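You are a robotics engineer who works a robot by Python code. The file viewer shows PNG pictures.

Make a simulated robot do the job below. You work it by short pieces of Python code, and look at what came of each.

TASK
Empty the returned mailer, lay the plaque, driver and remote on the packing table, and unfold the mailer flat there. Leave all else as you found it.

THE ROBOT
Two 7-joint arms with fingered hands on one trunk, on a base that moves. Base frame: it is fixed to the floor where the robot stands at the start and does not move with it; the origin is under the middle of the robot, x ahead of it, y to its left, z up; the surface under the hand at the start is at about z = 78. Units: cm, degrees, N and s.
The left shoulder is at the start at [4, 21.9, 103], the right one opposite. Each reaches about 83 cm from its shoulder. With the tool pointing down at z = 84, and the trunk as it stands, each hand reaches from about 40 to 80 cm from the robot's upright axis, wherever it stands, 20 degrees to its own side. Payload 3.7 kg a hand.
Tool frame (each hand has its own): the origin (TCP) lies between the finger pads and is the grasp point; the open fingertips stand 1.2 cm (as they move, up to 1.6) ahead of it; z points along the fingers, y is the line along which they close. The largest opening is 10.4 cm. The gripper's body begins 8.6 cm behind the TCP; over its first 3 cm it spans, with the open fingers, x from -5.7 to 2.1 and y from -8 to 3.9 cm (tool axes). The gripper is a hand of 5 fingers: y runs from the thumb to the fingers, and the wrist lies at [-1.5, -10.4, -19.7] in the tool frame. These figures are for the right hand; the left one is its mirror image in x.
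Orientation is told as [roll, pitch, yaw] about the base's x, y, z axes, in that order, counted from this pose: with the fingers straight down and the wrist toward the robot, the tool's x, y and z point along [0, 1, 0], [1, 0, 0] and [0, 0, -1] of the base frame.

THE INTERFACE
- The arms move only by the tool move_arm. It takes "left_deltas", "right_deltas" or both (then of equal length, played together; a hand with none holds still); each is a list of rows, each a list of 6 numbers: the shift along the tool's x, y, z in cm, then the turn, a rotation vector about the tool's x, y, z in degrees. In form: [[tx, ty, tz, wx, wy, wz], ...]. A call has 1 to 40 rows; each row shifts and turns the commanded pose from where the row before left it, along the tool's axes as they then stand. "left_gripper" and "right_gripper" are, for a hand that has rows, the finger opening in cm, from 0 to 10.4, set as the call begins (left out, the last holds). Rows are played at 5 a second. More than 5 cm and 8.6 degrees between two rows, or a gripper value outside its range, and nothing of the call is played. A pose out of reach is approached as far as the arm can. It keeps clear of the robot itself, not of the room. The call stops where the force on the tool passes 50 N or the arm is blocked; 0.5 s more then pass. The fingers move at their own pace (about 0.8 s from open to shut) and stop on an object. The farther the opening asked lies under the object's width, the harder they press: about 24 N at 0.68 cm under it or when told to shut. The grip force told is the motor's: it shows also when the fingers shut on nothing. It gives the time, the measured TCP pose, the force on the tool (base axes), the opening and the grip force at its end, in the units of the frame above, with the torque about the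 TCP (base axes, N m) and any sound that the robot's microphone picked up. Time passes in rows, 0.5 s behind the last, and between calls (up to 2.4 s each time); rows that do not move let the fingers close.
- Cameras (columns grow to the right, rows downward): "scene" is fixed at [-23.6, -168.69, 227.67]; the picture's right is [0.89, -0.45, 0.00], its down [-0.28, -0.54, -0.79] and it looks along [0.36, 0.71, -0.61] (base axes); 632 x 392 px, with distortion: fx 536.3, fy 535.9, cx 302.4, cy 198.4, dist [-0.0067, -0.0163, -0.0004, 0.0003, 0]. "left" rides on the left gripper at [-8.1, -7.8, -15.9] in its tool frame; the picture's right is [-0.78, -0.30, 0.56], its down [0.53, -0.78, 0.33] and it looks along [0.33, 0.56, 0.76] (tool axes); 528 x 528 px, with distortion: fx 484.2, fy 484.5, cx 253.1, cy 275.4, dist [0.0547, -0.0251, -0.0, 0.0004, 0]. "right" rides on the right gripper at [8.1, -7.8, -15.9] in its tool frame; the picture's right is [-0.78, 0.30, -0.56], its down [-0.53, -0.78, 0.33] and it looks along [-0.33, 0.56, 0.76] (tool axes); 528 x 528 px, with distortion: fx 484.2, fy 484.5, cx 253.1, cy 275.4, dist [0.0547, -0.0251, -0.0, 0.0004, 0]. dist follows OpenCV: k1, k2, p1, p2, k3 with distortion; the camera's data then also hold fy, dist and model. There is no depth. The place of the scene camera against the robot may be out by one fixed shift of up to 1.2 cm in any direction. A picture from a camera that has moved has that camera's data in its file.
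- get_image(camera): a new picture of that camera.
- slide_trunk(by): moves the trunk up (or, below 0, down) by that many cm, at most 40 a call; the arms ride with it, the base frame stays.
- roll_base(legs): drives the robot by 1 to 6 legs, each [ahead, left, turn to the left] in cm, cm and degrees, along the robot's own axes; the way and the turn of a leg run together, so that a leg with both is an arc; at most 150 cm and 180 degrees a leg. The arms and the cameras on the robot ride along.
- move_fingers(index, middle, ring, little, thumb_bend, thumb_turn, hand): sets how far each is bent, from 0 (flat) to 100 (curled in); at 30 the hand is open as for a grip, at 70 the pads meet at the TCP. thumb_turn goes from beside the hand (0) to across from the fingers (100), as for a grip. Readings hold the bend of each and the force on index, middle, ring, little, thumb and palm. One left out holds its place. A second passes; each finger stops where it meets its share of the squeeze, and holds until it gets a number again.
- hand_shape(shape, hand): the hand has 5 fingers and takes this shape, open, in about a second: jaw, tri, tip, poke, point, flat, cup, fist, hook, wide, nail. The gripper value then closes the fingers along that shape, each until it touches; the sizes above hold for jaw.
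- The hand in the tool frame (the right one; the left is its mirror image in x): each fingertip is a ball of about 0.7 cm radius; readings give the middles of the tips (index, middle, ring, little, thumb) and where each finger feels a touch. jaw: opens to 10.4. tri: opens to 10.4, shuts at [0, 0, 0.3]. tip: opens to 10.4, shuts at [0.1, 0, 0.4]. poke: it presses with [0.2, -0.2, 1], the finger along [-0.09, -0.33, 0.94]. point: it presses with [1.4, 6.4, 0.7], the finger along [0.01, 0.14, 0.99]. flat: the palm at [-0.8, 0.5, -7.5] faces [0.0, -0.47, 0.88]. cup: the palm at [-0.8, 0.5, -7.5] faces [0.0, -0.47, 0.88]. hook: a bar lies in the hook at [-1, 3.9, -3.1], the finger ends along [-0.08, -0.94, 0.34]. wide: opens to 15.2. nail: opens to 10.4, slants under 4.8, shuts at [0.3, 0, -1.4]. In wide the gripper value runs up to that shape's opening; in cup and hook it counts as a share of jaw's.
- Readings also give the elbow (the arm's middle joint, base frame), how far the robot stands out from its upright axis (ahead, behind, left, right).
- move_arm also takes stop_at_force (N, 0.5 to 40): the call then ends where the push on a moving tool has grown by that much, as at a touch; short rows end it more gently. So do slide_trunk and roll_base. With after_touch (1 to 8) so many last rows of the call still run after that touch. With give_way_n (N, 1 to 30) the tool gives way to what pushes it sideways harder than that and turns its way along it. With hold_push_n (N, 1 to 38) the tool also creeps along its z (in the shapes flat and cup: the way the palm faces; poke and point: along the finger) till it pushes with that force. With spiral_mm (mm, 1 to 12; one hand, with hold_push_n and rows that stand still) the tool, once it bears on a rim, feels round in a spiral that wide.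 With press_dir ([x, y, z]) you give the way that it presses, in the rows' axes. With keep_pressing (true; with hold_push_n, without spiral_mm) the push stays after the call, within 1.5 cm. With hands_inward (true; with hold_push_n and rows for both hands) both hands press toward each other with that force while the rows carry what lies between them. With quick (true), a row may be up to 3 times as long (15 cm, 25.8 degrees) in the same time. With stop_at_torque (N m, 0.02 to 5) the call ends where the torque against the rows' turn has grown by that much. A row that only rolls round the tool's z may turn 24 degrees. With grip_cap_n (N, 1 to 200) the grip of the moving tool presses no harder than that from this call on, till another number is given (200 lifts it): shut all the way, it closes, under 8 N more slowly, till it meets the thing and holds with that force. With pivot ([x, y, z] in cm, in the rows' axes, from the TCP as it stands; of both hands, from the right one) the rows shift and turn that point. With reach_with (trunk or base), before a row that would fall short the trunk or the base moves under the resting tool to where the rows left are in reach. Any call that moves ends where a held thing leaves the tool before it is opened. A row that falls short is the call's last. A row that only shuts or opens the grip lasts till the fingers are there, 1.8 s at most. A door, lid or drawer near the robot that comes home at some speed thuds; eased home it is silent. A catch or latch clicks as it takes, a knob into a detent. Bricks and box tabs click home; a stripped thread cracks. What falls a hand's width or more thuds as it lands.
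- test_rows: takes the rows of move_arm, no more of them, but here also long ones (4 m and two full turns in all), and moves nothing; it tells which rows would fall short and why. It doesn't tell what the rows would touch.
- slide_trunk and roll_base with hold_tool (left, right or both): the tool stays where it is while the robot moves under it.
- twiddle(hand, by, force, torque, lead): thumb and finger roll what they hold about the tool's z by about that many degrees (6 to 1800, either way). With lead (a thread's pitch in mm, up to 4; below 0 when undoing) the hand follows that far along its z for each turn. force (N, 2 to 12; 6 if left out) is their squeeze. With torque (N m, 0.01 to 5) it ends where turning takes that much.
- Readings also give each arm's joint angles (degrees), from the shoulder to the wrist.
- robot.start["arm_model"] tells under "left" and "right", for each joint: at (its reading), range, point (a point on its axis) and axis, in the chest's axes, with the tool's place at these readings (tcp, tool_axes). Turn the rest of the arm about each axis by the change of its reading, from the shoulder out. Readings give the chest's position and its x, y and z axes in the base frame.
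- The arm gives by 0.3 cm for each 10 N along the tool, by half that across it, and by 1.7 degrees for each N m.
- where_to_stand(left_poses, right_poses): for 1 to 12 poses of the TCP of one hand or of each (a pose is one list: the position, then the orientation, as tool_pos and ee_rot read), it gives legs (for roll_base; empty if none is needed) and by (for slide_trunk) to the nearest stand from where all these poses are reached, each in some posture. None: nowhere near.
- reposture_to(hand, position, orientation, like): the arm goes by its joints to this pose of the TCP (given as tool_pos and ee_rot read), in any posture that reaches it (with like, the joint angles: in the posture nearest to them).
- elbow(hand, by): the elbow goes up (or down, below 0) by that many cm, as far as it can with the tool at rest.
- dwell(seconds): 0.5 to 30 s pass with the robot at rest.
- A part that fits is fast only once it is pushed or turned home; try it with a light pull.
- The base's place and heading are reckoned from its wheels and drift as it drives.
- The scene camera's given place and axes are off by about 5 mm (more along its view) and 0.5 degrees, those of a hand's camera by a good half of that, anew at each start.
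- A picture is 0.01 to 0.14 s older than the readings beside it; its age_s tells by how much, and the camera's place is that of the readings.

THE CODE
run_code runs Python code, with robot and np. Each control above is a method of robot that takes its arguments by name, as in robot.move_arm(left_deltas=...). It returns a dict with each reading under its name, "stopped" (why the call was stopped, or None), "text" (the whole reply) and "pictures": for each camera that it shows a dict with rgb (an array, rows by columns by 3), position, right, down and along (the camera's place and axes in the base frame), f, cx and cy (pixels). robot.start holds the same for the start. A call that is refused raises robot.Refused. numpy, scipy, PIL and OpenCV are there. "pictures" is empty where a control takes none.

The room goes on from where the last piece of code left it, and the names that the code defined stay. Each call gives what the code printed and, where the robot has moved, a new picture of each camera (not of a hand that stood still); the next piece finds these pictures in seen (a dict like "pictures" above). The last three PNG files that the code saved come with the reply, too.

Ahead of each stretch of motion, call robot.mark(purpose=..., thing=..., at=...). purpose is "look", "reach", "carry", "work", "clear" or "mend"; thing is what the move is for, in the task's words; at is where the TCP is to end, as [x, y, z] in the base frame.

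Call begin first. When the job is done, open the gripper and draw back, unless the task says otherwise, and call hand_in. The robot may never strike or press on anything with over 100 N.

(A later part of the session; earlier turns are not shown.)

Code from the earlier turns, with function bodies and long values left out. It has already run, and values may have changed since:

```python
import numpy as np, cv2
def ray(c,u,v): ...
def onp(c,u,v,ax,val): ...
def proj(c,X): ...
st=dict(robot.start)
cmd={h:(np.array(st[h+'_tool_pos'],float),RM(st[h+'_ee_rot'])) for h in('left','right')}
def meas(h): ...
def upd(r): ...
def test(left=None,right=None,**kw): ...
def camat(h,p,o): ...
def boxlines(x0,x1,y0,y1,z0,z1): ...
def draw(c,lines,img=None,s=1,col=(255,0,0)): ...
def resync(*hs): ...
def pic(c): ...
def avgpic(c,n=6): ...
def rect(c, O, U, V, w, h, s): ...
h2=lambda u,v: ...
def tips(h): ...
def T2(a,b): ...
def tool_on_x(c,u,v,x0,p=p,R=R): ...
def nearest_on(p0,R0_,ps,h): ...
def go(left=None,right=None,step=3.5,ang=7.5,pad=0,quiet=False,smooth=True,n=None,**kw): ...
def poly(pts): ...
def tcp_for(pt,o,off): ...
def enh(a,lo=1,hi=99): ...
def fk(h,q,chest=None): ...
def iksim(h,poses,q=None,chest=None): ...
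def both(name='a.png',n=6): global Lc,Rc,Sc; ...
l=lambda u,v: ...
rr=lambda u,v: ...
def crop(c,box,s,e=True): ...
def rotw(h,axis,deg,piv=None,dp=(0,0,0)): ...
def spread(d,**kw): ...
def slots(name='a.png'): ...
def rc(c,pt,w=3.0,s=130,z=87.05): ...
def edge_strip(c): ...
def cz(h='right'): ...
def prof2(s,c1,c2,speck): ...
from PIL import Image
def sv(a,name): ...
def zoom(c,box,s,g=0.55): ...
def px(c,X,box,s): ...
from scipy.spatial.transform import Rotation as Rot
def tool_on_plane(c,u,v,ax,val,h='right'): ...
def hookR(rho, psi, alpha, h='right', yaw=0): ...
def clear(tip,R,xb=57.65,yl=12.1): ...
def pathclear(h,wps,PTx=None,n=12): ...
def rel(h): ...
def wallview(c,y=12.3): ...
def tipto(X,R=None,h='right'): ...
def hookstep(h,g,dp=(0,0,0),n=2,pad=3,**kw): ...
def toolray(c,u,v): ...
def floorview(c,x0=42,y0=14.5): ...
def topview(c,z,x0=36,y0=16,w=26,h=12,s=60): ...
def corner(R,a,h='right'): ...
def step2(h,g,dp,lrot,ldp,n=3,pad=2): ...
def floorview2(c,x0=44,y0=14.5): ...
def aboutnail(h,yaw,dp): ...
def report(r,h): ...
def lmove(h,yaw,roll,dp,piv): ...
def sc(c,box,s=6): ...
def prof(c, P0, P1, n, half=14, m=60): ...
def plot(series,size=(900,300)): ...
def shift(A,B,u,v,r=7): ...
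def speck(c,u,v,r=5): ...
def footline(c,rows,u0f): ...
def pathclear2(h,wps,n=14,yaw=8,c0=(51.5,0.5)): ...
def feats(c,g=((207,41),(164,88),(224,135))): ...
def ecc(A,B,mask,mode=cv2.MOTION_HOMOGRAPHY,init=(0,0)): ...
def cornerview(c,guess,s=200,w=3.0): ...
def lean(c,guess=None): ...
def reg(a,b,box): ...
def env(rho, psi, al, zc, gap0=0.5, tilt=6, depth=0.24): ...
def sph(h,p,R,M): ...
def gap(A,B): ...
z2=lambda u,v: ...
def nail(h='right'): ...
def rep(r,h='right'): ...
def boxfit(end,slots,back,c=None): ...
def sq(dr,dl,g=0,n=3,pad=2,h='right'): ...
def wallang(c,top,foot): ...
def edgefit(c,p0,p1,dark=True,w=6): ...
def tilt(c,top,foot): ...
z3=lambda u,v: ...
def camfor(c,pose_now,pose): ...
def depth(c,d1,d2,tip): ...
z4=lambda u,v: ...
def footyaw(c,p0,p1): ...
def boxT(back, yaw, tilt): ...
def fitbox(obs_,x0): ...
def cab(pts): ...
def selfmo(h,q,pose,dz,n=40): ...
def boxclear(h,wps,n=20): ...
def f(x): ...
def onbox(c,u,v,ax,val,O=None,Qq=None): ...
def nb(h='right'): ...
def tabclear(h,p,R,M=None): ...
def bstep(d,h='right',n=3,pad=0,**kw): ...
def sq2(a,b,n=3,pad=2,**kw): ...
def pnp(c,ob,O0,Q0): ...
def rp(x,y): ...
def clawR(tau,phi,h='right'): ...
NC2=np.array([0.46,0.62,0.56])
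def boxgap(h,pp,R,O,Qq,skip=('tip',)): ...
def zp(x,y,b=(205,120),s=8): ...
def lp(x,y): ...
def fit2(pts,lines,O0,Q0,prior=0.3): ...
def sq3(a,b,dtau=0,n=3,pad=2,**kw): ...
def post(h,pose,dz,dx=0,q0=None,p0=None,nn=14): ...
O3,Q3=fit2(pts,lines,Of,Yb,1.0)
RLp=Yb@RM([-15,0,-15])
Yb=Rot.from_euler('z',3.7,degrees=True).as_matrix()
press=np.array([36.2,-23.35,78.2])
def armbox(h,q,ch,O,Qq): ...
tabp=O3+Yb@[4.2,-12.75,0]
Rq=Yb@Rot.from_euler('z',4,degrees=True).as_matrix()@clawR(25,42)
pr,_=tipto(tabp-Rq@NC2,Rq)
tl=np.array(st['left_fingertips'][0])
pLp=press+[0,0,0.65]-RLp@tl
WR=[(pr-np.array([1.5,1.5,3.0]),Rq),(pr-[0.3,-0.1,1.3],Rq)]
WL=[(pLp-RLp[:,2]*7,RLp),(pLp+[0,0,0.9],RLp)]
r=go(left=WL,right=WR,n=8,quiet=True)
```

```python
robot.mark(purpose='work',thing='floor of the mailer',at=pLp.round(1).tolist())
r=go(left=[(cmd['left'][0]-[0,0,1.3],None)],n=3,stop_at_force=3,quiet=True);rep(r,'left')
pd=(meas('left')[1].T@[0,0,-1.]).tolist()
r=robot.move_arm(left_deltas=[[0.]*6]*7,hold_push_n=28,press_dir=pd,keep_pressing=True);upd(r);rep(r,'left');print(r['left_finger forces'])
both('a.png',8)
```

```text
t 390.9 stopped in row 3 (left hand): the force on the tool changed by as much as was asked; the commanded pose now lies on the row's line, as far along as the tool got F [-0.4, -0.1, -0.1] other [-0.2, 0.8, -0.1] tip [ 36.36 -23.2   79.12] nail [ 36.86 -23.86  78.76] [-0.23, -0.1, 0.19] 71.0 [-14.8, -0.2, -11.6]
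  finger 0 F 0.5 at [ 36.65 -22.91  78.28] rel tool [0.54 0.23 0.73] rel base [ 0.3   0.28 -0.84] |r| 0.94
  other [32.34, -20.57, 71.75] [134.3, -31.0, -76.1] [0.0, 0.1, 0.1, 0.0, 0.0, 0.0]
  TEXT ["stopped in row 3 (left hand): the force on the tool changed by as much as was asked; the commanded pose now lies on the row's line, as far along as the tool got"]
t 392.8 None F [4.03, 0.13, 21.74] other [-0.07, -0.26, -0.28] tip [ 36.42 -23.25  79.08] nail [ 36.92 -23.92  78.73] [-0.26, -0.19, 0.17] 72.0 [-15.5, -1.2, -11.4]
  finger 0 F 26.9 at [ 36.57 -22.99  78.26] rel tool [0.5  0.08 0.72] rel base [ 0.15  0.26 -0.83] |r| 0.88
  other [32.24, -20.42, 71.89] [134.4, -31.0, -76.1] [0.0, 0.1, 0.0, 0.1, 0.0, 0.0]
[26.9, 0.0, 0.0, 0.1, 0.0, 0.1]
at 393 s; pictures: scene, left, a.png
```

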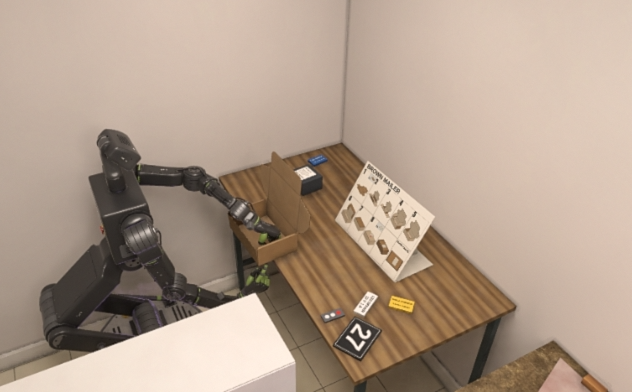

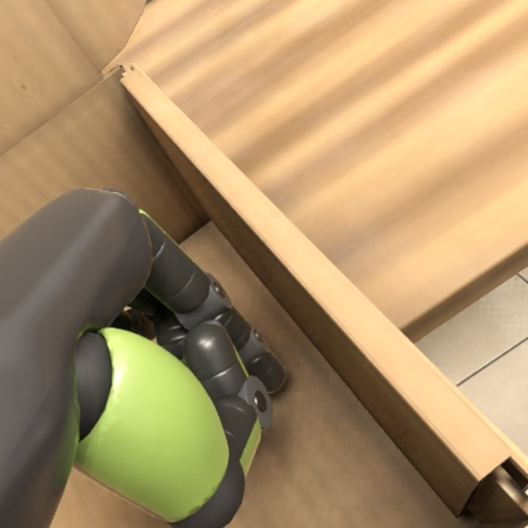

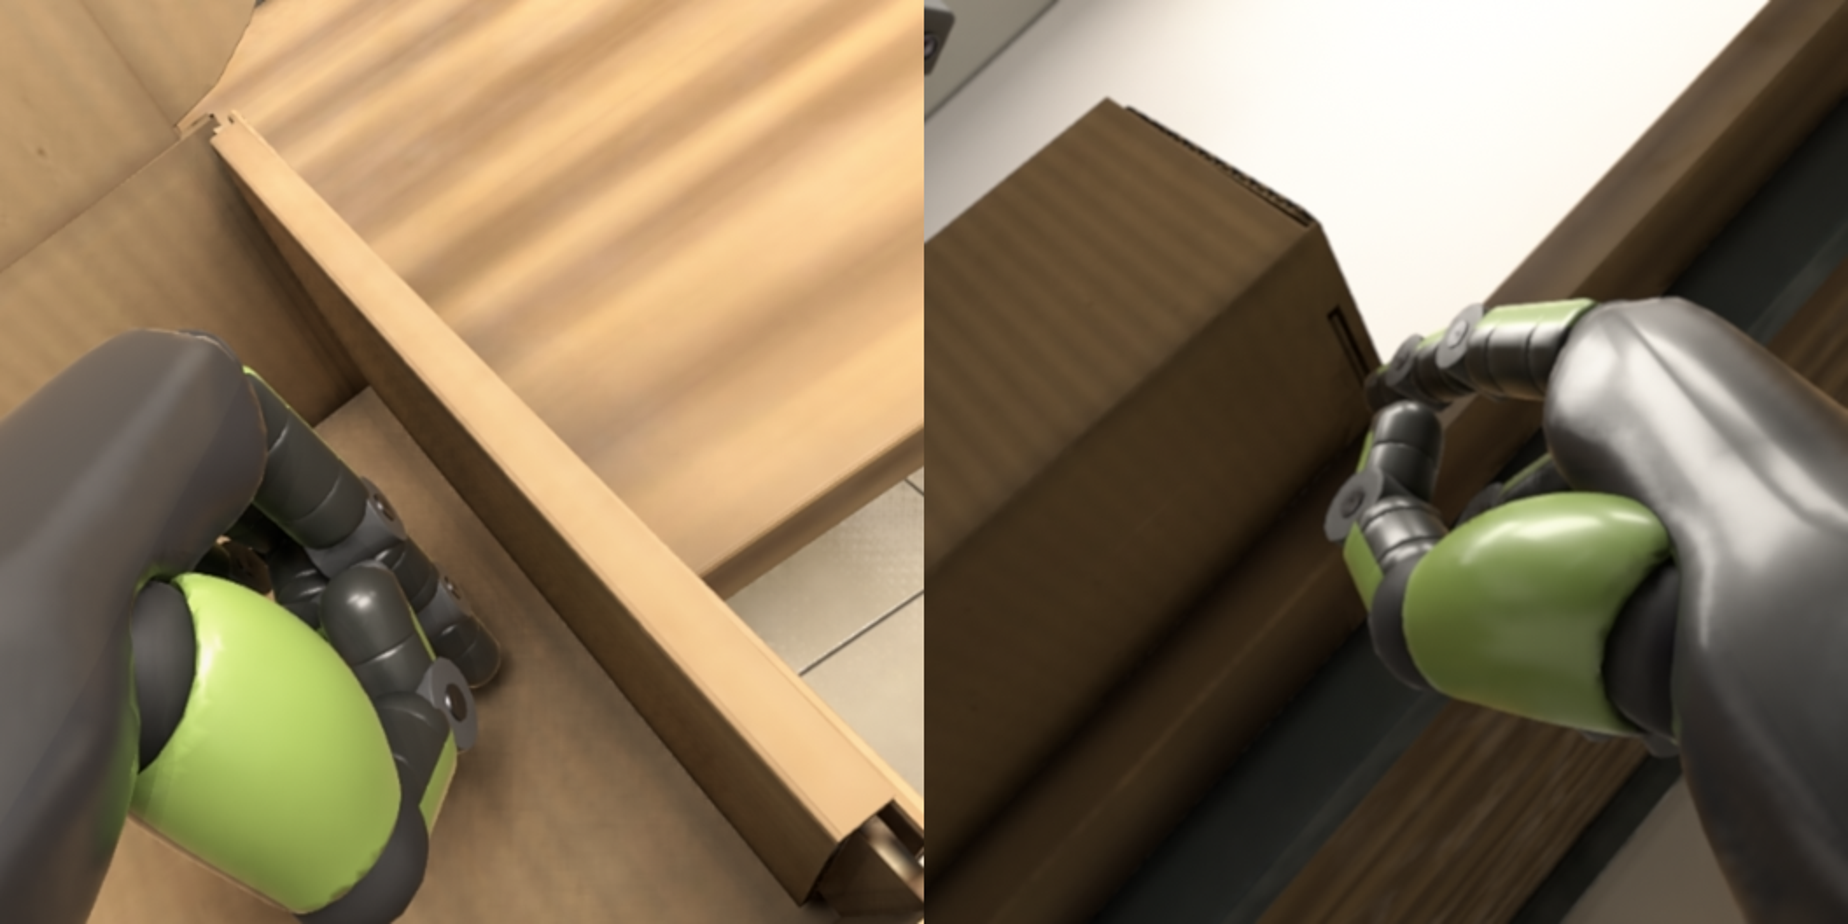

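```python
Rc=avgpic('right',16);Lref=avgpic('left',16)
Image.fromarray(zoom(Rc,(205,110,305,250),8,0.42)).save('b.png')
print(proj(Rc,tips('right')[0]),proj(Rc,nail('right')),nail('right'))
```

```text
[[265.39 229.96]] [[255.81 219.37]] [ 32.48 -25.57  76.89]
at 393 s; pictures: b.png
```

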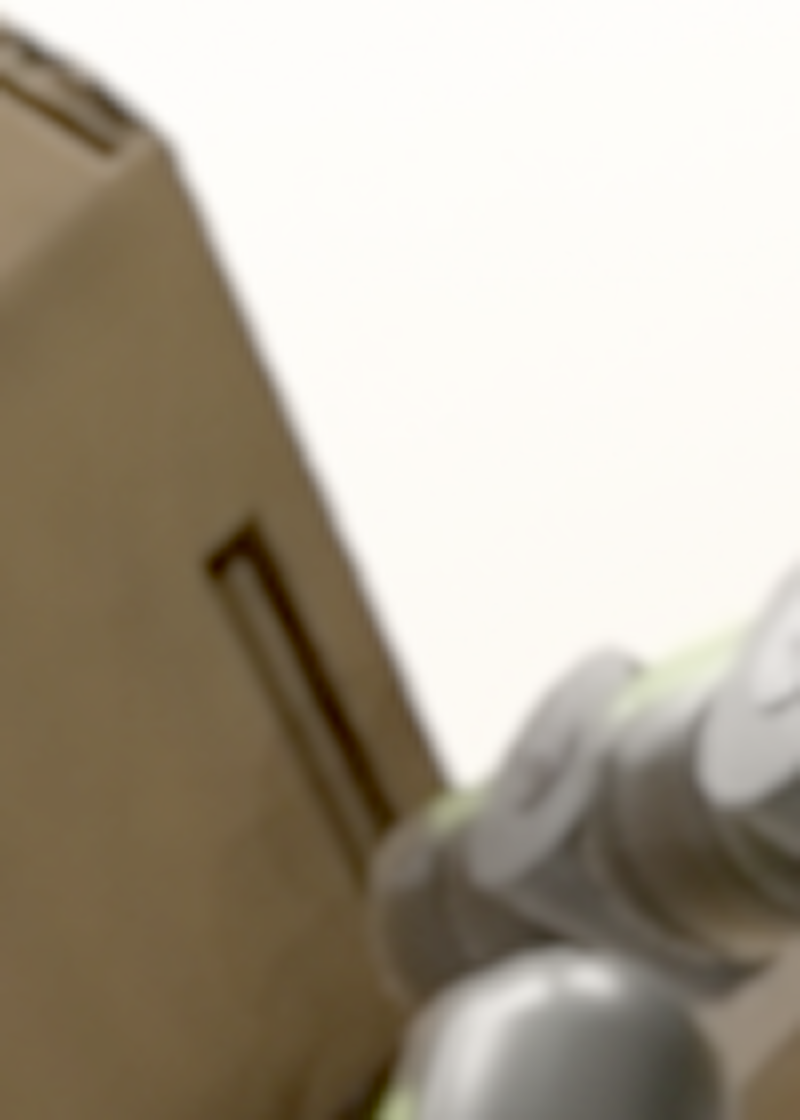

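```python
zb=lambda x,y:(205+x/8-0.5,110+y/8-0.5)
a=onp(Rc,*zb(238,568),2,77.97);b=onp(Rc,*zb(362,830),2,77.97);print(a,b,np.degrees(np.arctan2(*(b-a)[[1,0]])))
print('outer rim',onp(Rc,*zb(254,520),2,77.97),'inner rim',onp(Rc,*zb(205,566),2,77.97),'corner',onp(Rc,*zb(168,140),2,77.97))
o,d=ray(Rc,256.8,212.7);nk=nail('right');ns=o+d*((nk-o)@d);print('nail seen',ns,'kin',nk)
tgt=a+Yb@[1.2,0.0,0];dl=tgt-ns;print(Yb.T@dl)
resync('right')
r=go(right=[(cmd['right'][0]+dl-[0,0,0.3],None)],n=2,pad=1,quiet=True);rep(r);print(r['left_force'])
Rc=avgpic('right',16);Image.fromarray(zoom(Rc,(215,140,305,260),9,0.42)).save('b.png')
```

```text
[ 30.74 -25.99  77.97] [ 33.21 -25.85  77.97] 3.271377916486346
outer rim [ 30.56 -26.21  77.97] inner rim [ 30.54 -25.82  77.97] corner [ 28.12 -26.8   77.97]
nail seen [ 32.33 -25.82  77.  ] kin [ 32.48 -25.57  76.89]
[-0.39 -0.07  0.97]
t 394.7 None F [-0.6, -0.2, -0.9] other [0.1, 1.8, 28.1] tip [ 32.13 -25.65  76.58] nail [ 32.22 -25.82  77.47] [1.46, 6.29, -0.04] 29.0 [134.4, -31.0, -76.1]
  other [36.37, -22.97, 79.16] [-15.5, -1.0, -11.7] [27.4, 0.0, 0.1, 0.0, 0.0, 0.0]
[0.1, 1.8, 28.1]
at 395 s; pictures: scene, right, b.png
```

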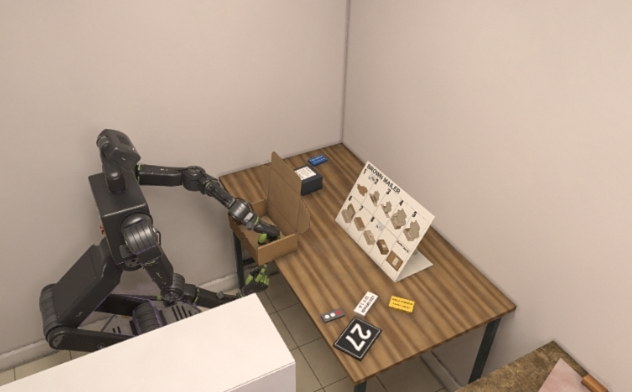

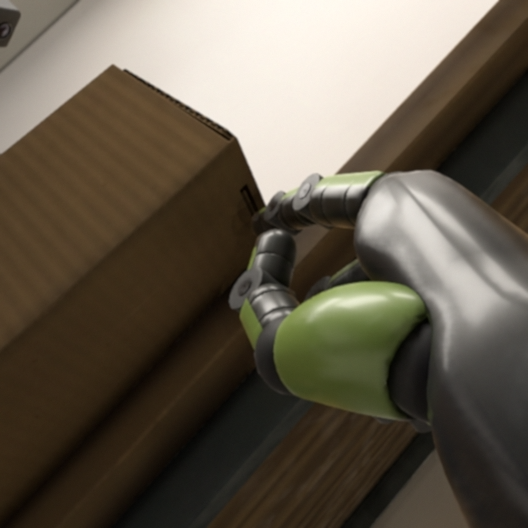

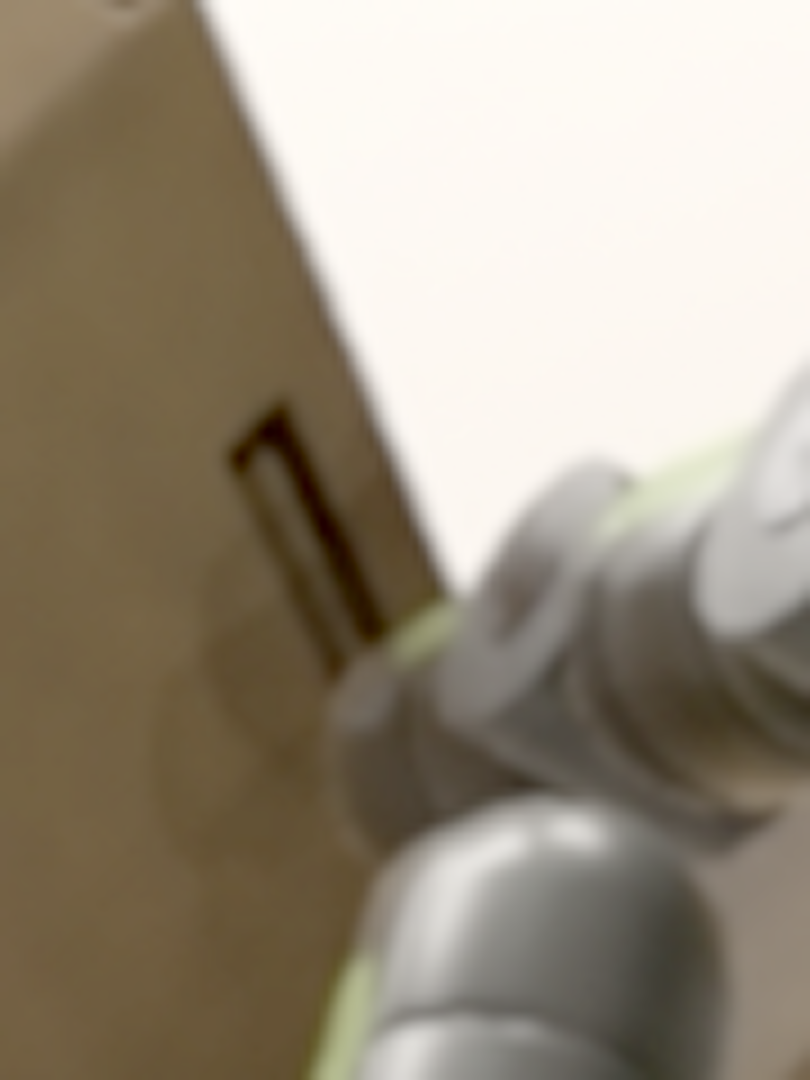

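```python
zb=lambda x,y:(215+x/9-0.5,140+y/9-0.5)
a=onp(Rc,*zb(263,452),2,77.97);b=onp(Rc,*zb(352,648),2,77.97);print(a,b,'cam',Rc['position'])
o,d=ray(Rc,256.8,212.7);nk=nail('right');ns=o+d*((nk-o)@d);print('nail seen',ns,'kin',nk)
dl=Yb.T@(b-ns);print(dl)
robot.mark(purpose='work',thing='lock tab of the mailer',at=(cmd['right'][0]+[0,0,0.6]).round(1).tolist())
p0=cmd['right'][0]+Yb@[0,dl[1]+0.02,0]
r=go(right=[(p0+[0,0,0.1],None,0.2),(p0+[0,0,dl[2]+0.3],None,0.25)],pad=2,smooth=False,quiet=True);rep(r);print(r['right_finger forces'])
Rc=avgpic('right',16);Image.fromarray(zoom(Rc,(215,140,305,260),9,0.42)).save('b.png')
```

```text
[ 30.82 -26.05  77.97] [ 32.43 -25.95  77.97] cam [ 14.53 -20.77  63.91]
nail seen [ 32.13 -25.91  77.55] kin [ 32.22 -25.82  77.47]
[ 0.29 -0.06  0.42]
t 396.4 None F [-0.21, -0.24, -2.36] other [-0.03, 2.06, 27.52] tip [ 32.21 -25.54  76.96] nail [ 32.31 -25.72  77.85] [1.29, 6.18, -0.05] 30.0 [134.6, -30.8, -76.2]
  finger 0 F 1.9 at [ 32.27 -25.66  77.86] rel tool [0.48 0.57 0.51] rel base [ 0.06 -0.12  0.89] |r| 0.9
  other [36.54, -23.01, 79.11] [-15.5, -1.0, -11.6] [26.7, 0.0, 0.0, 0.0, 0.0, 0.0]
[1.9, 0.1, 0.0, 0.0, 0.1, 0.0]
at 396 s; pictures: scene, right, b.png
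```

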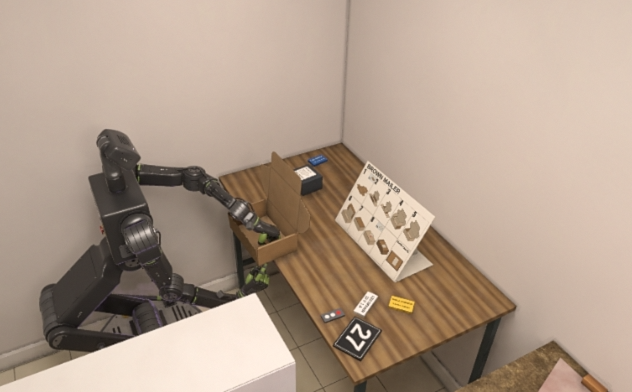

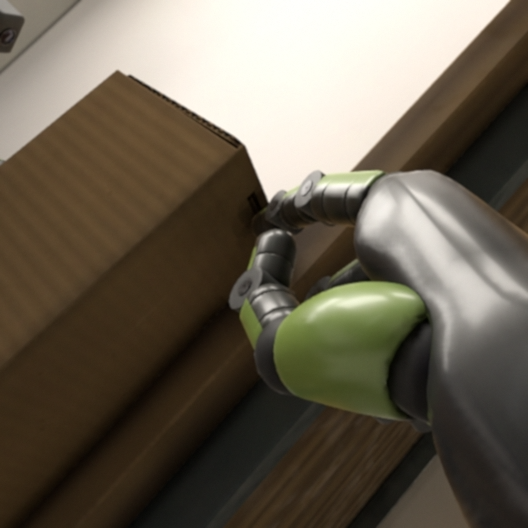

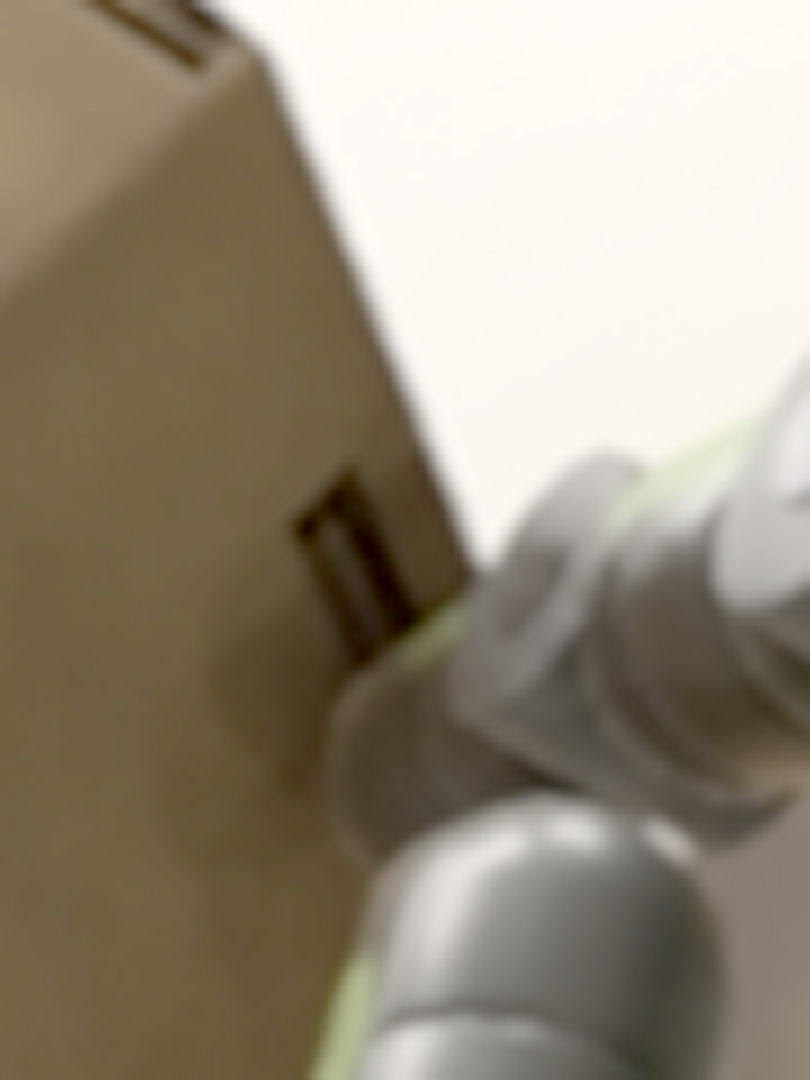

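```python
bias=np.zeros(3)
L0=avgpic('left',12)
r=bstep([0,0,0.55],n=3,pad=2)
Rc=avgpic('right',12);Lc=avgpic('left',12)
def cmp(La,Lb,name='b.png'):
    Image.fromarray(np.hstack([zoom(Rc,(225,160,295,250),9,0.42),zoom(La,(438,428,528,528),8,0.6)[:810-10],zoom(Lb,(438,428,528,528),8,0.6)[:810-10]]) if False else np.hstack([zoom(Rc,(225,160,295,249),9,0.42)[:800],zoom(La,(448,428,528,528),8,0.6),zoom(Lb,(448,428,528,528),8,0.6)])).save(name)
cmp(L0,Lc)
```

```text
t 397.9 None nail box [  3.59 -12.72   0.22] F box [-3.1  0.3 -9.4] other [ 7.4 -1.4 27.4] [10.1, 0.1, 0.0, 0.1, 0.1, 0.0] 30.0
  finger 0 F 10.1 at [ 32.19 -25.67  78.13] rel tool [0.46 0.48 0.49] rel base [ 0.05 -0.07  0.82] |r| 0.83
at 398 s; pictures: scene, left, b.png
```

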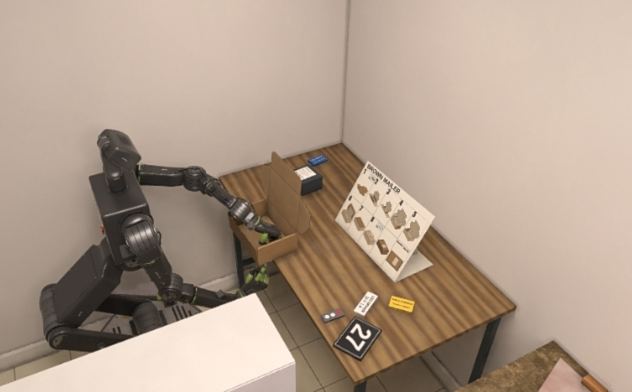

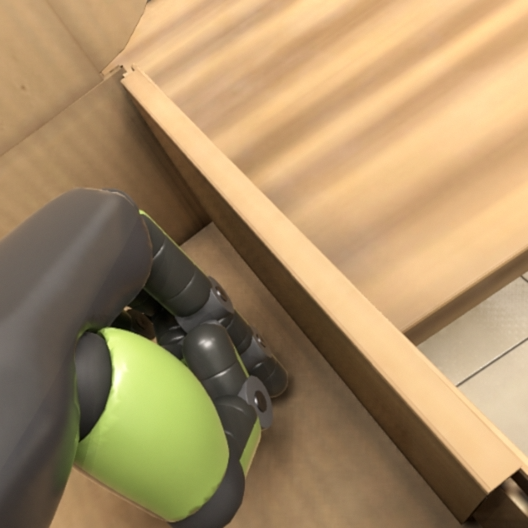

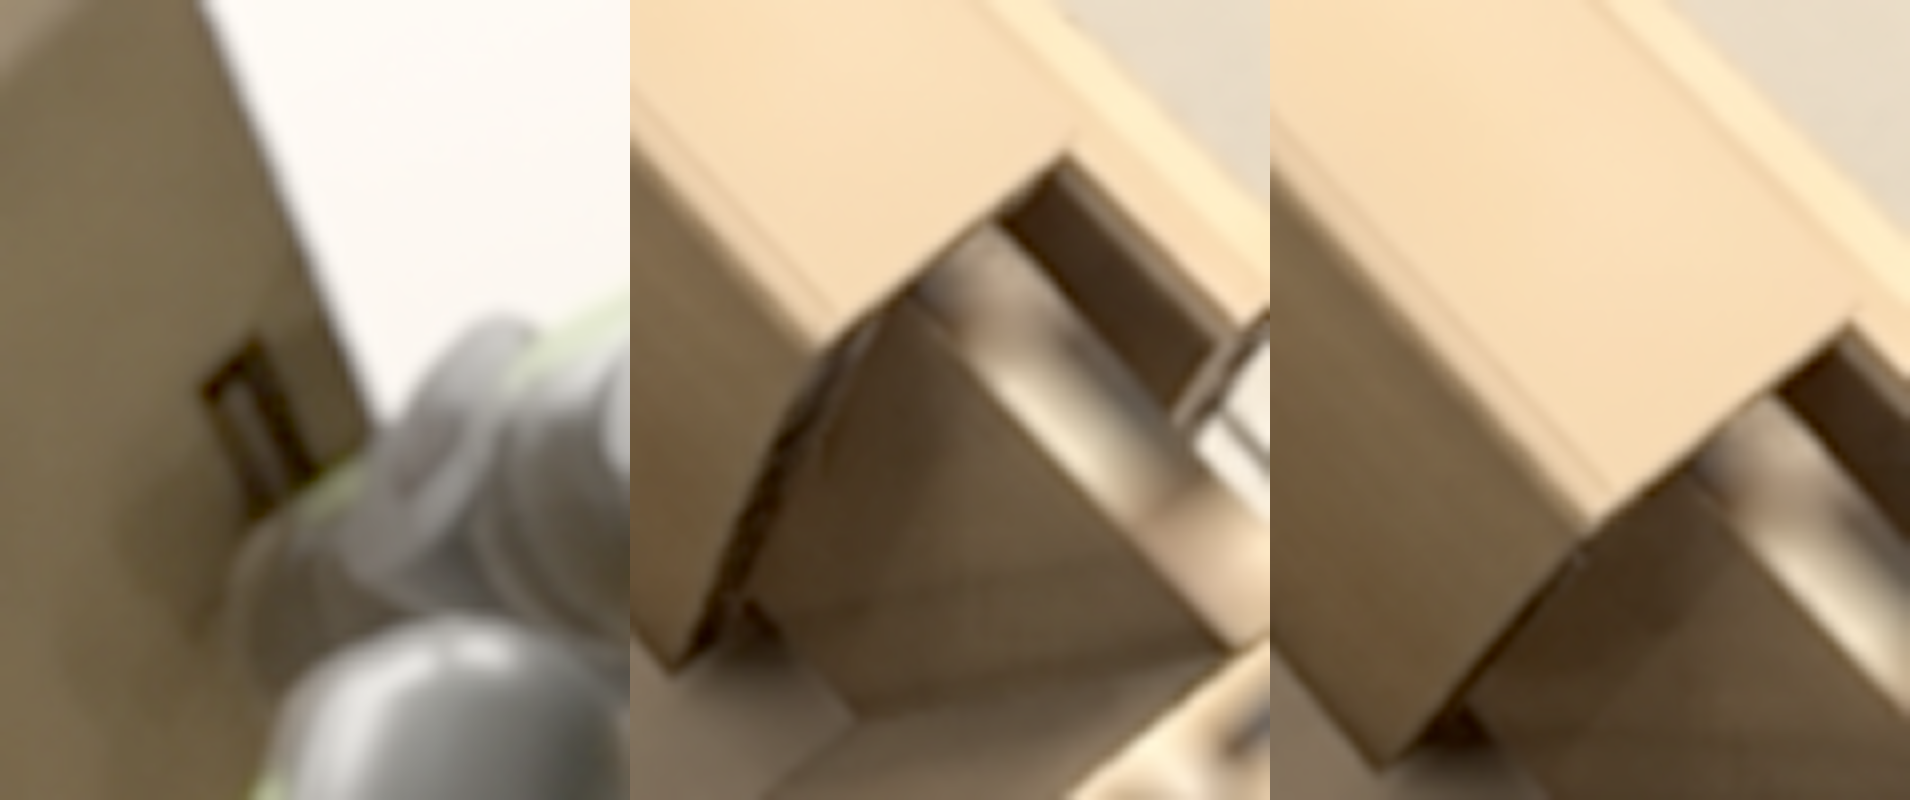

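```python
r=bstep([-0.25,0,0.4],n=2,pad=1)
L1=avgpic('left',12)
r=bstep([0,-0.4,0],n=1,pad=2)
Rc=avgpic('right',12);Lc=avgpic('left',12)
def cmp(La,Lb,name='b.png'):
    Image.fromarray(np.hstack([zoom(Rc,(225,160,295,249),9,0.42)[:800],zoom(La,(448,428,528,528),8,0.6),zoom(Lb,(448,428,528,528),8,0.6)])).save(name)
cmp(L1,Lc)
```

```text
t 399.0 None nail box [  3.3  -12.72   0.14] F box [ -5.5   2.3 -15.6] other [10.8 -2.3 26.2] [16.1, 0.0, 0.0, 0.0, 0.0, 0.1] 31.0
  finger 0 F 16.1 at [ 32.   -25.72  77.95] rel tool [0.32 0.47 0.47] rel base [ 0.14 -0.1   0.72] |r| 0.74
t 400.1 None nail box [  3.09 -13.29   0.38] F box [ -3.7   3.7 -15.3] other [ 5.1 -4.2 23.8] [74.4, 0.0, 0.1, 0.0, 0.0, 0.0] 28.0
  finger 0 F 74.4 at [ 31.65 -26.46  78.25] rel tool [0.47 0.6  0.32] rel base [-0.04 -0.26  0.78] |r| 0.83
at 400 s; pictures: scene, right, left, b.png
```

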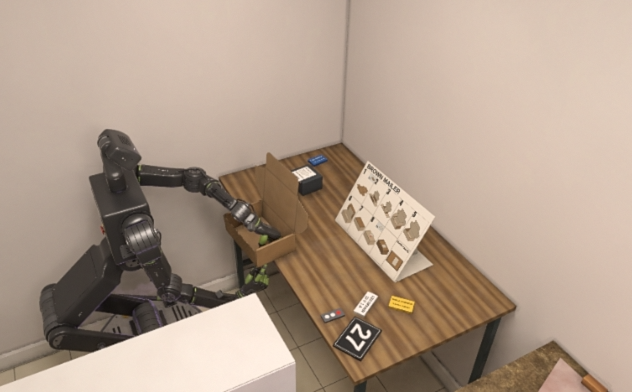

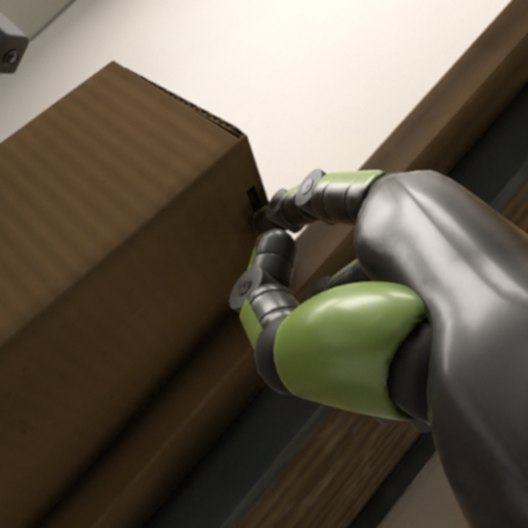

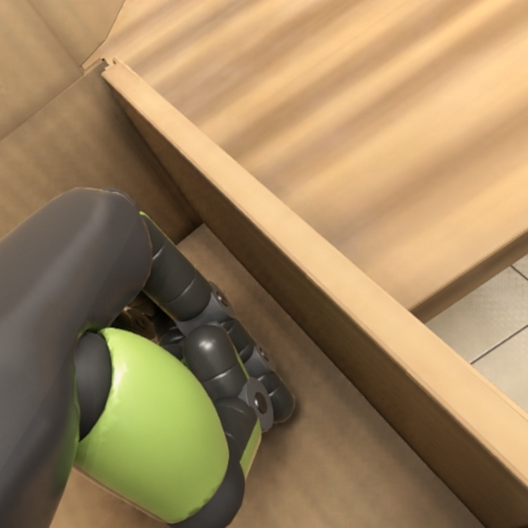

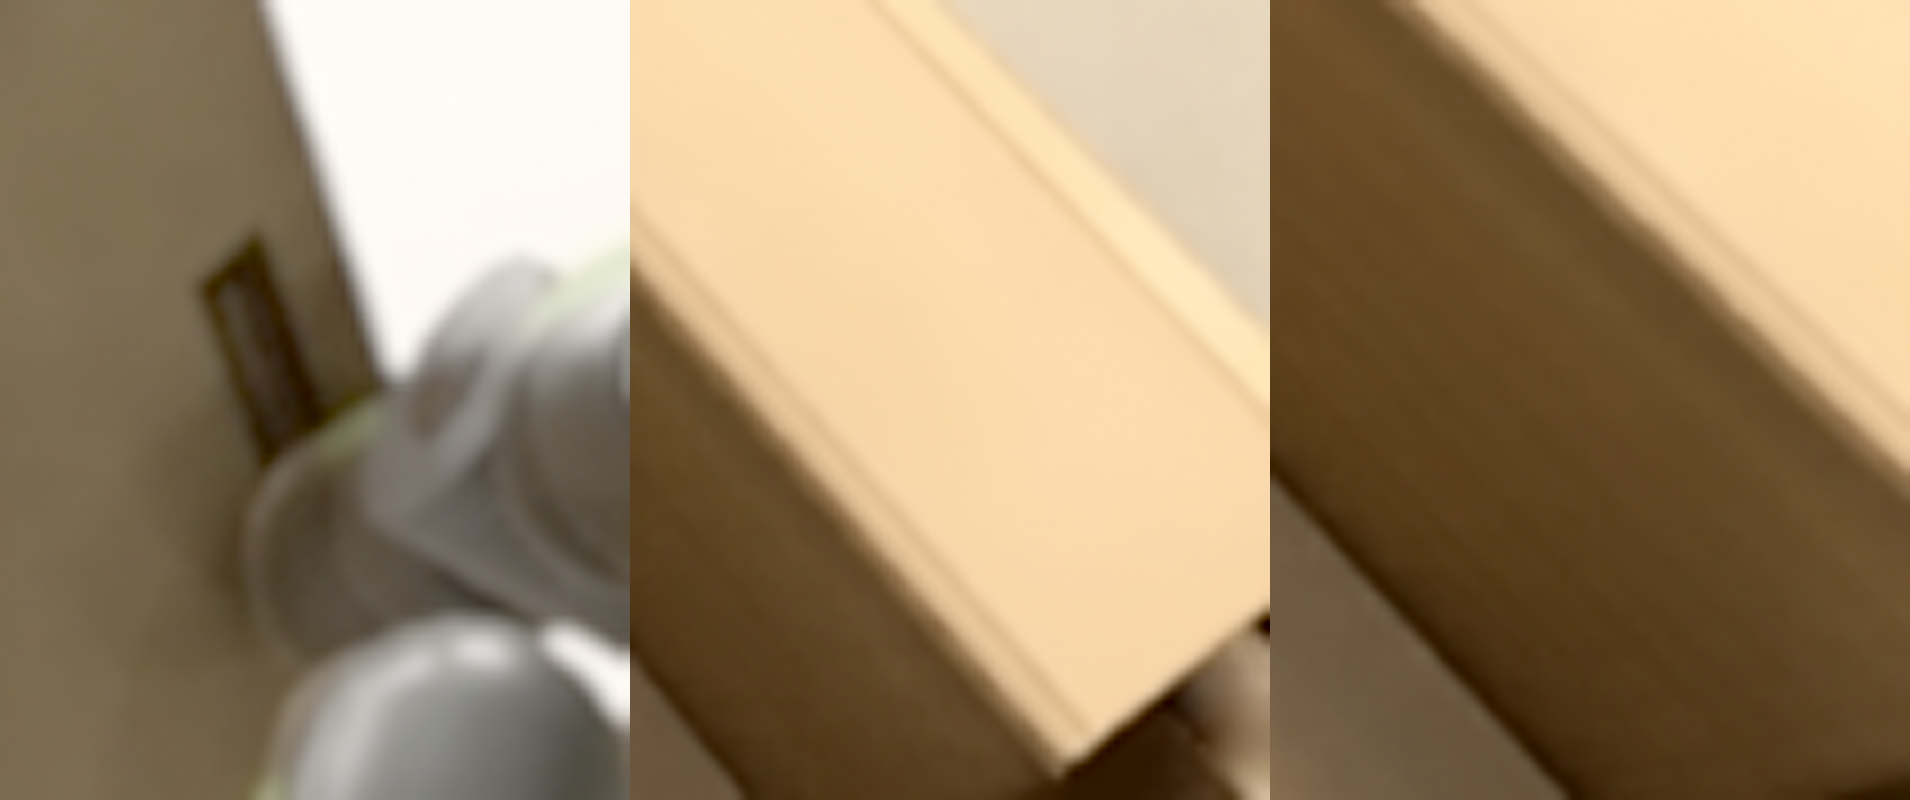

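```python
robot.mark(purpose='mend',thing='lock tab of the mailer',at=(cmd['right'][0]+[0,-0.1,-1.7]).round(1).tolist())
r=bstep([0,-0.1,-1.7],n=2,pad=2);rep(r);print(r['left_bend'],r['left_fingertips'][0],tips('left')[0])
both('a.png',10);Image.fromarray(zoom(Rc,(205,110,305,250),8,0.42)).save('b.png')
```

```text
t 401.4 None nail box [  3.32 -13.38  -0.77] F box [ 1.   3.2 -4.7] other [ 2.4 -2.9 25.3] [12.6, 0.0, 0.0, 0.0, 0.0, 0.0] 27.0
  finger 0 F 12.6 at [ 31.71 -26.57  77.  ] rel tool [0.53 0.54 0.14] rel base [-0.21 -0.28  0.69] |r| 0.77
t 401.4 None F [0.8, 3.26, -4.74] other [2.59, -2.72, 25.28] tip [ 31.92 -26.29  76.31] nail [ 32.02 -26.46  77.2 ] [1.38, 6.46, -0.14] 27.0 [134.4, -30.7, -76.0]
  finger 0 F 12.6 at [ 31.71 -26.57  77.  ] rel tool [0.53 0.54 0.14] rel base [-0.21 -0.28  0.69] |r| 0.77
  other [36.33, -23.1, 78.16] [-15.7, 0.0, -11.6] [26.2, 0.1, 0.1, 0.1, 0.0, 0.1]
[78.0, 93.0, 95.0, 96.0, 100.0, 100.0] [-0.62, -1.58, -0.61] [ 34.7  -23.21  78.92]
at 401 s; pictures: scene, right, a.png, b.png
```

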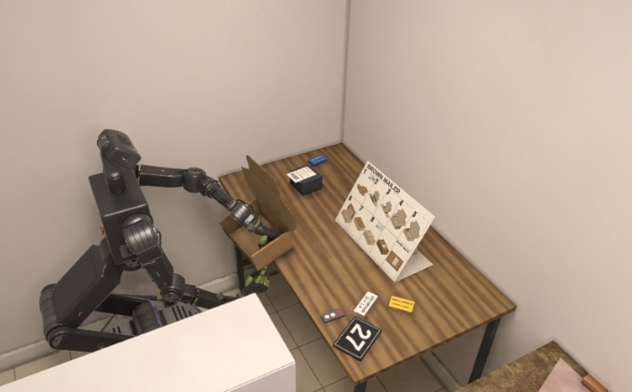

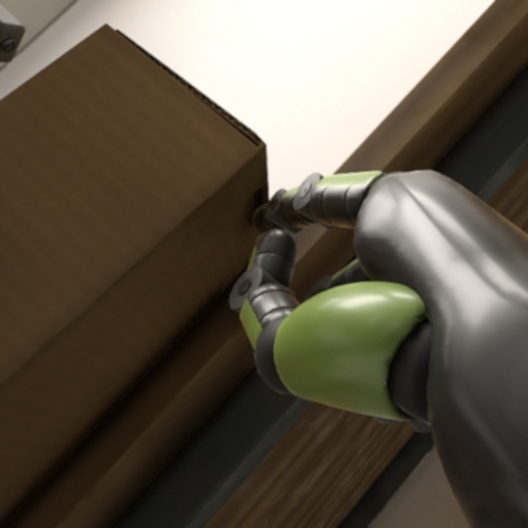

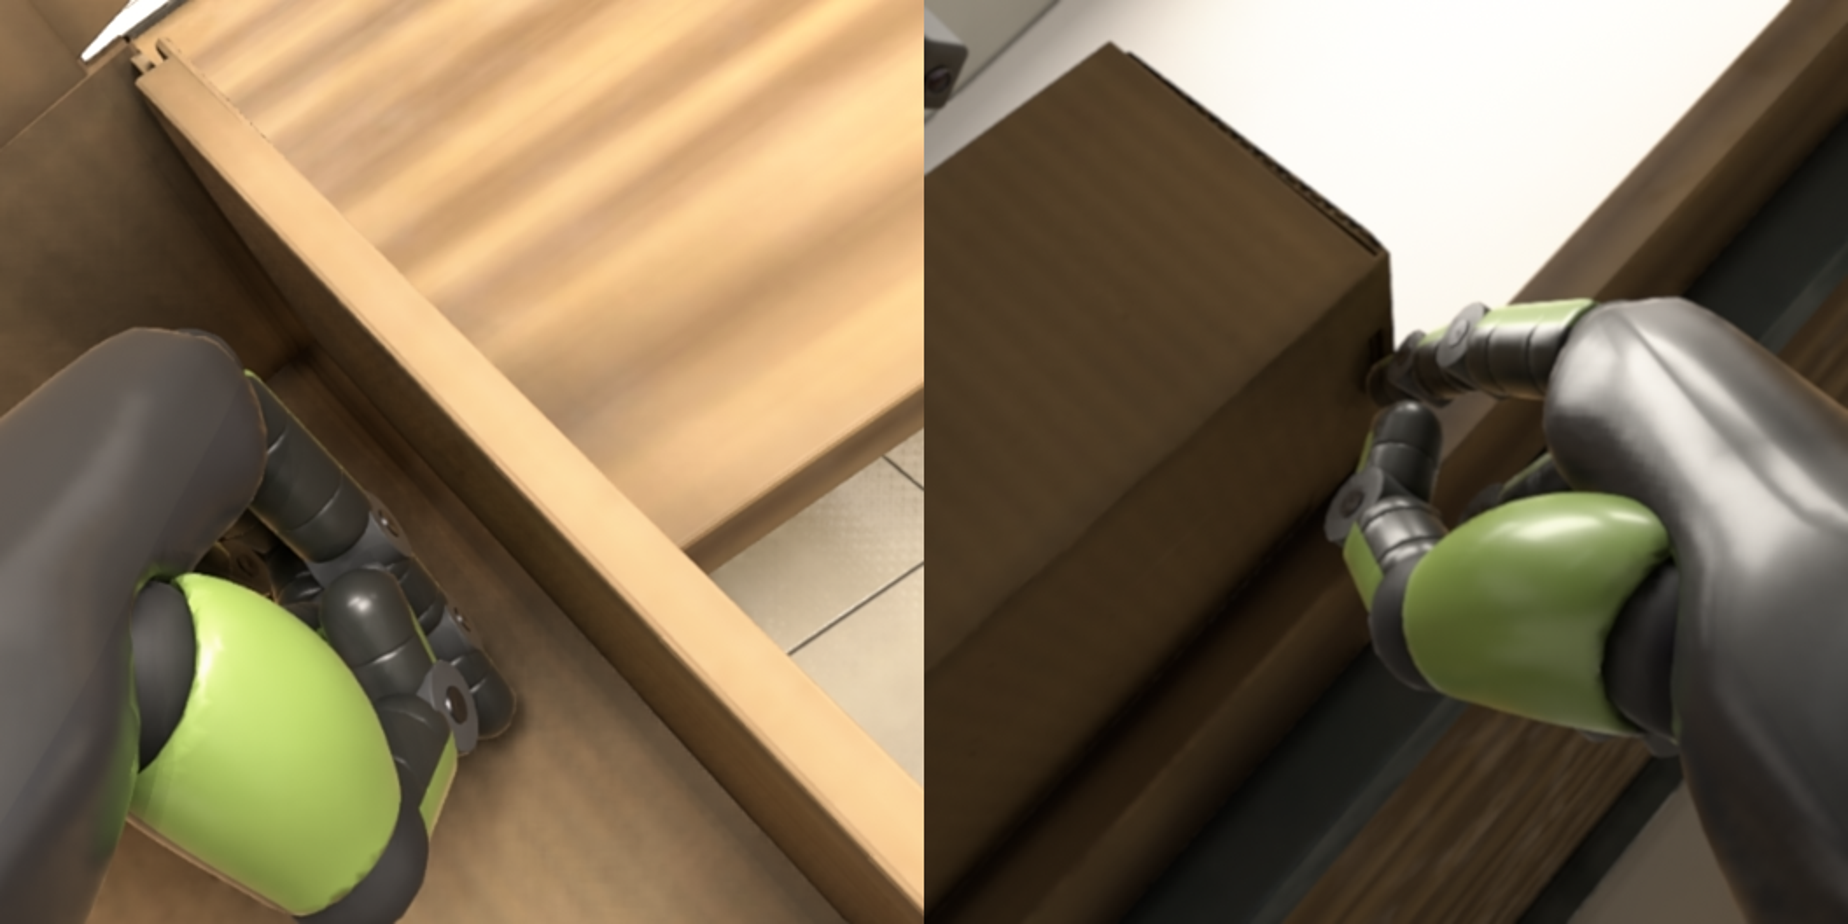

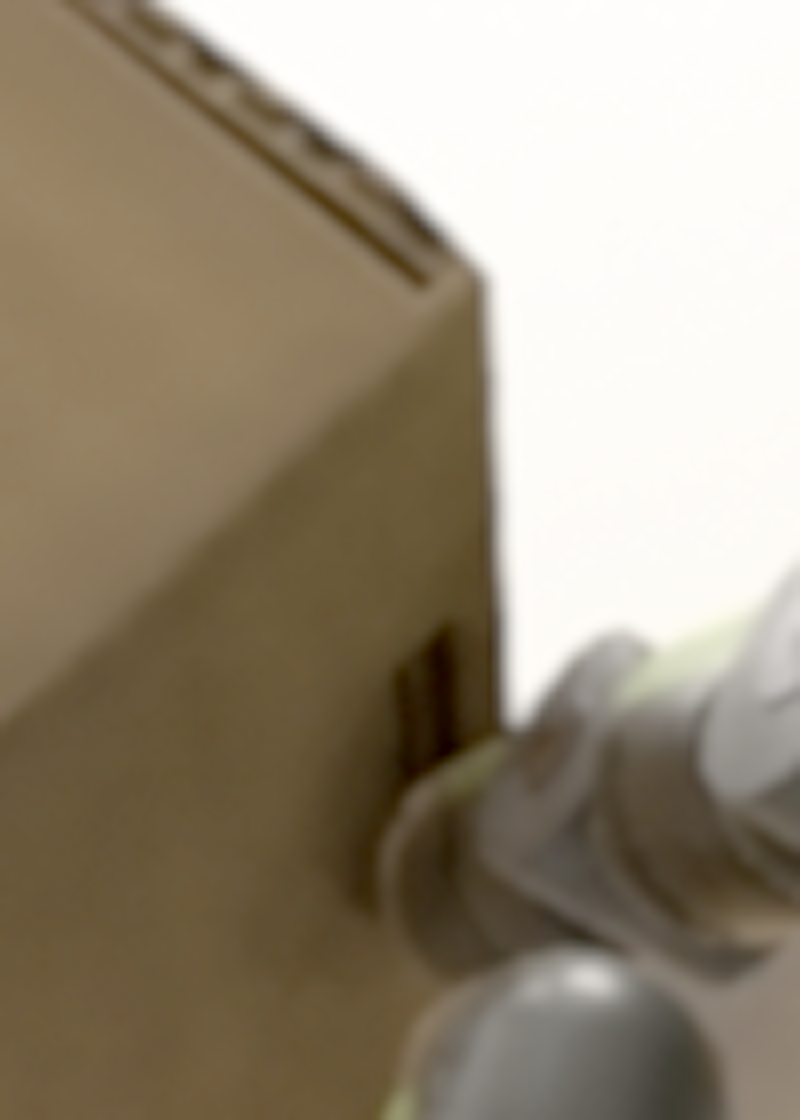

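```python
zb=lambda x,y:(205+x/8,110+y/8)
pts=[(Rc,zb(483,275),[0,-13.58,0],1),(Rc,zb(452,622),[2.48,-12.98,0],1),(Rc,zb(397,670),[2.48,-12.62,0],1),(Lc,lp(138,83),[17.2,-12.7,9.08],0.5),(Lc,lp(312,340),[17.2,-12.7,0.3],0.3),(Rc,rp(1111,42),[-0.7,-13.1,8.85],0.3)]
lines=[(Rc,rp(926,675),[0,-13,0],[0,0,0],1),(Lc,lp(922,890),[0,-12.7,9.08],[17,-12.7,9.08],0.3),(Lc,lp(850,915),[0,-12.7,0.3],[17,-12.7,0.3],0.3)]
O4,Q4=fit2(pts,lines,O3,Yb,0.02)
for nm,X in dict(com=[11.6,0,8.8],rr=[17.7,-13.58,0],rl=[17.7,13.58,0],fl=[0,13.58,0],fr=[0,-13.58,0]).items(): print(nm,(O4+Q4@X).round(1))
print('left tip in box',Q4.T@(tips('left')[0]-O4))
Image.fromarray(zoom(Sc,(200,140,330,300),7,0.7)).save('b.png')
```

```text
O [ 25.99 -14.35  75.58] rpy [ -2.5 -14.9   7.5] res [ 2.2 -0.9 -1.9  1.3 -0.8  0.7 -0.2  0.1  2.6 -1.  -0.6  0.5  0.4 -0.4  2.2 -0.  -0.3  0.1]
com [ 34.8 -12.8  87.1]
rr [ 44.6 -25.6  80.7]
rl [41.3  1.4 79.6]
fl [24.4 -0.9 75. ]
fr [ 27.6 -27.8  76.2]
left tip in box [ 8.08 -9.96  0.87]
at 401 s; pictures: b.png
```

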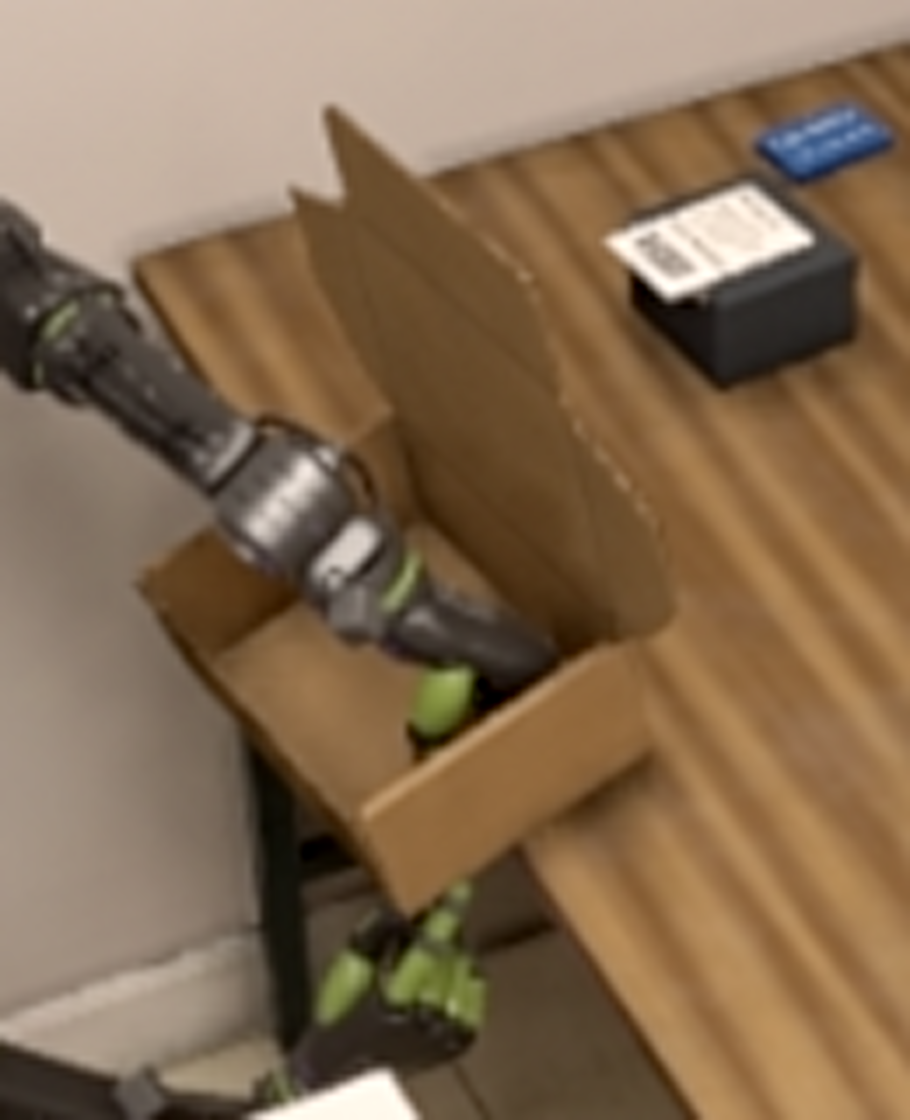

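```python
robot.mark(purpose='mend',thing='mailer',at=(cmd['right'][0]+[0.6,0.35,1.0]).round(1).tolist())
r=go(right=[(cmd['right'][0]+[0.6,0.35,1.0],None)],n=4,pad=1,quiet=True);rep(r);print(r['right_finger forces'][0],r['left_bend'][0],tips('left')[0])
Sc=avgpic('scene',4);Image.fromarray(zoom(Sc,(200,140,330,300),6,0.7)).save('b.png')
```

```text
t 403.0 None F [-5.6, -0.5, -8.8] other [0.4, -0.1, 30.5] tip [ 32.01 -26.33  77.24] nail [ 32.09 -26.51  78.13] [1.38, 6.46, -0.14] 27.0 [135.3, -30.2, -77.3]
  finger 0 F 19.8 at [ 31.84 -26.53  77.96] rel tool [0.53 0.5  0.24] rel base [-0.17 -0.2   0.72] |r| 0.77
  other [36.07, -23.21, 78.37] [-15.7, -0.1, -11.6] [30.1, 0.1, 0.0, 0.0, 0.1, 0.0]
19.8 77.0 [ 34.7 -23.2  79.1]
at 403 s; pictures: scene, right, b.png
```

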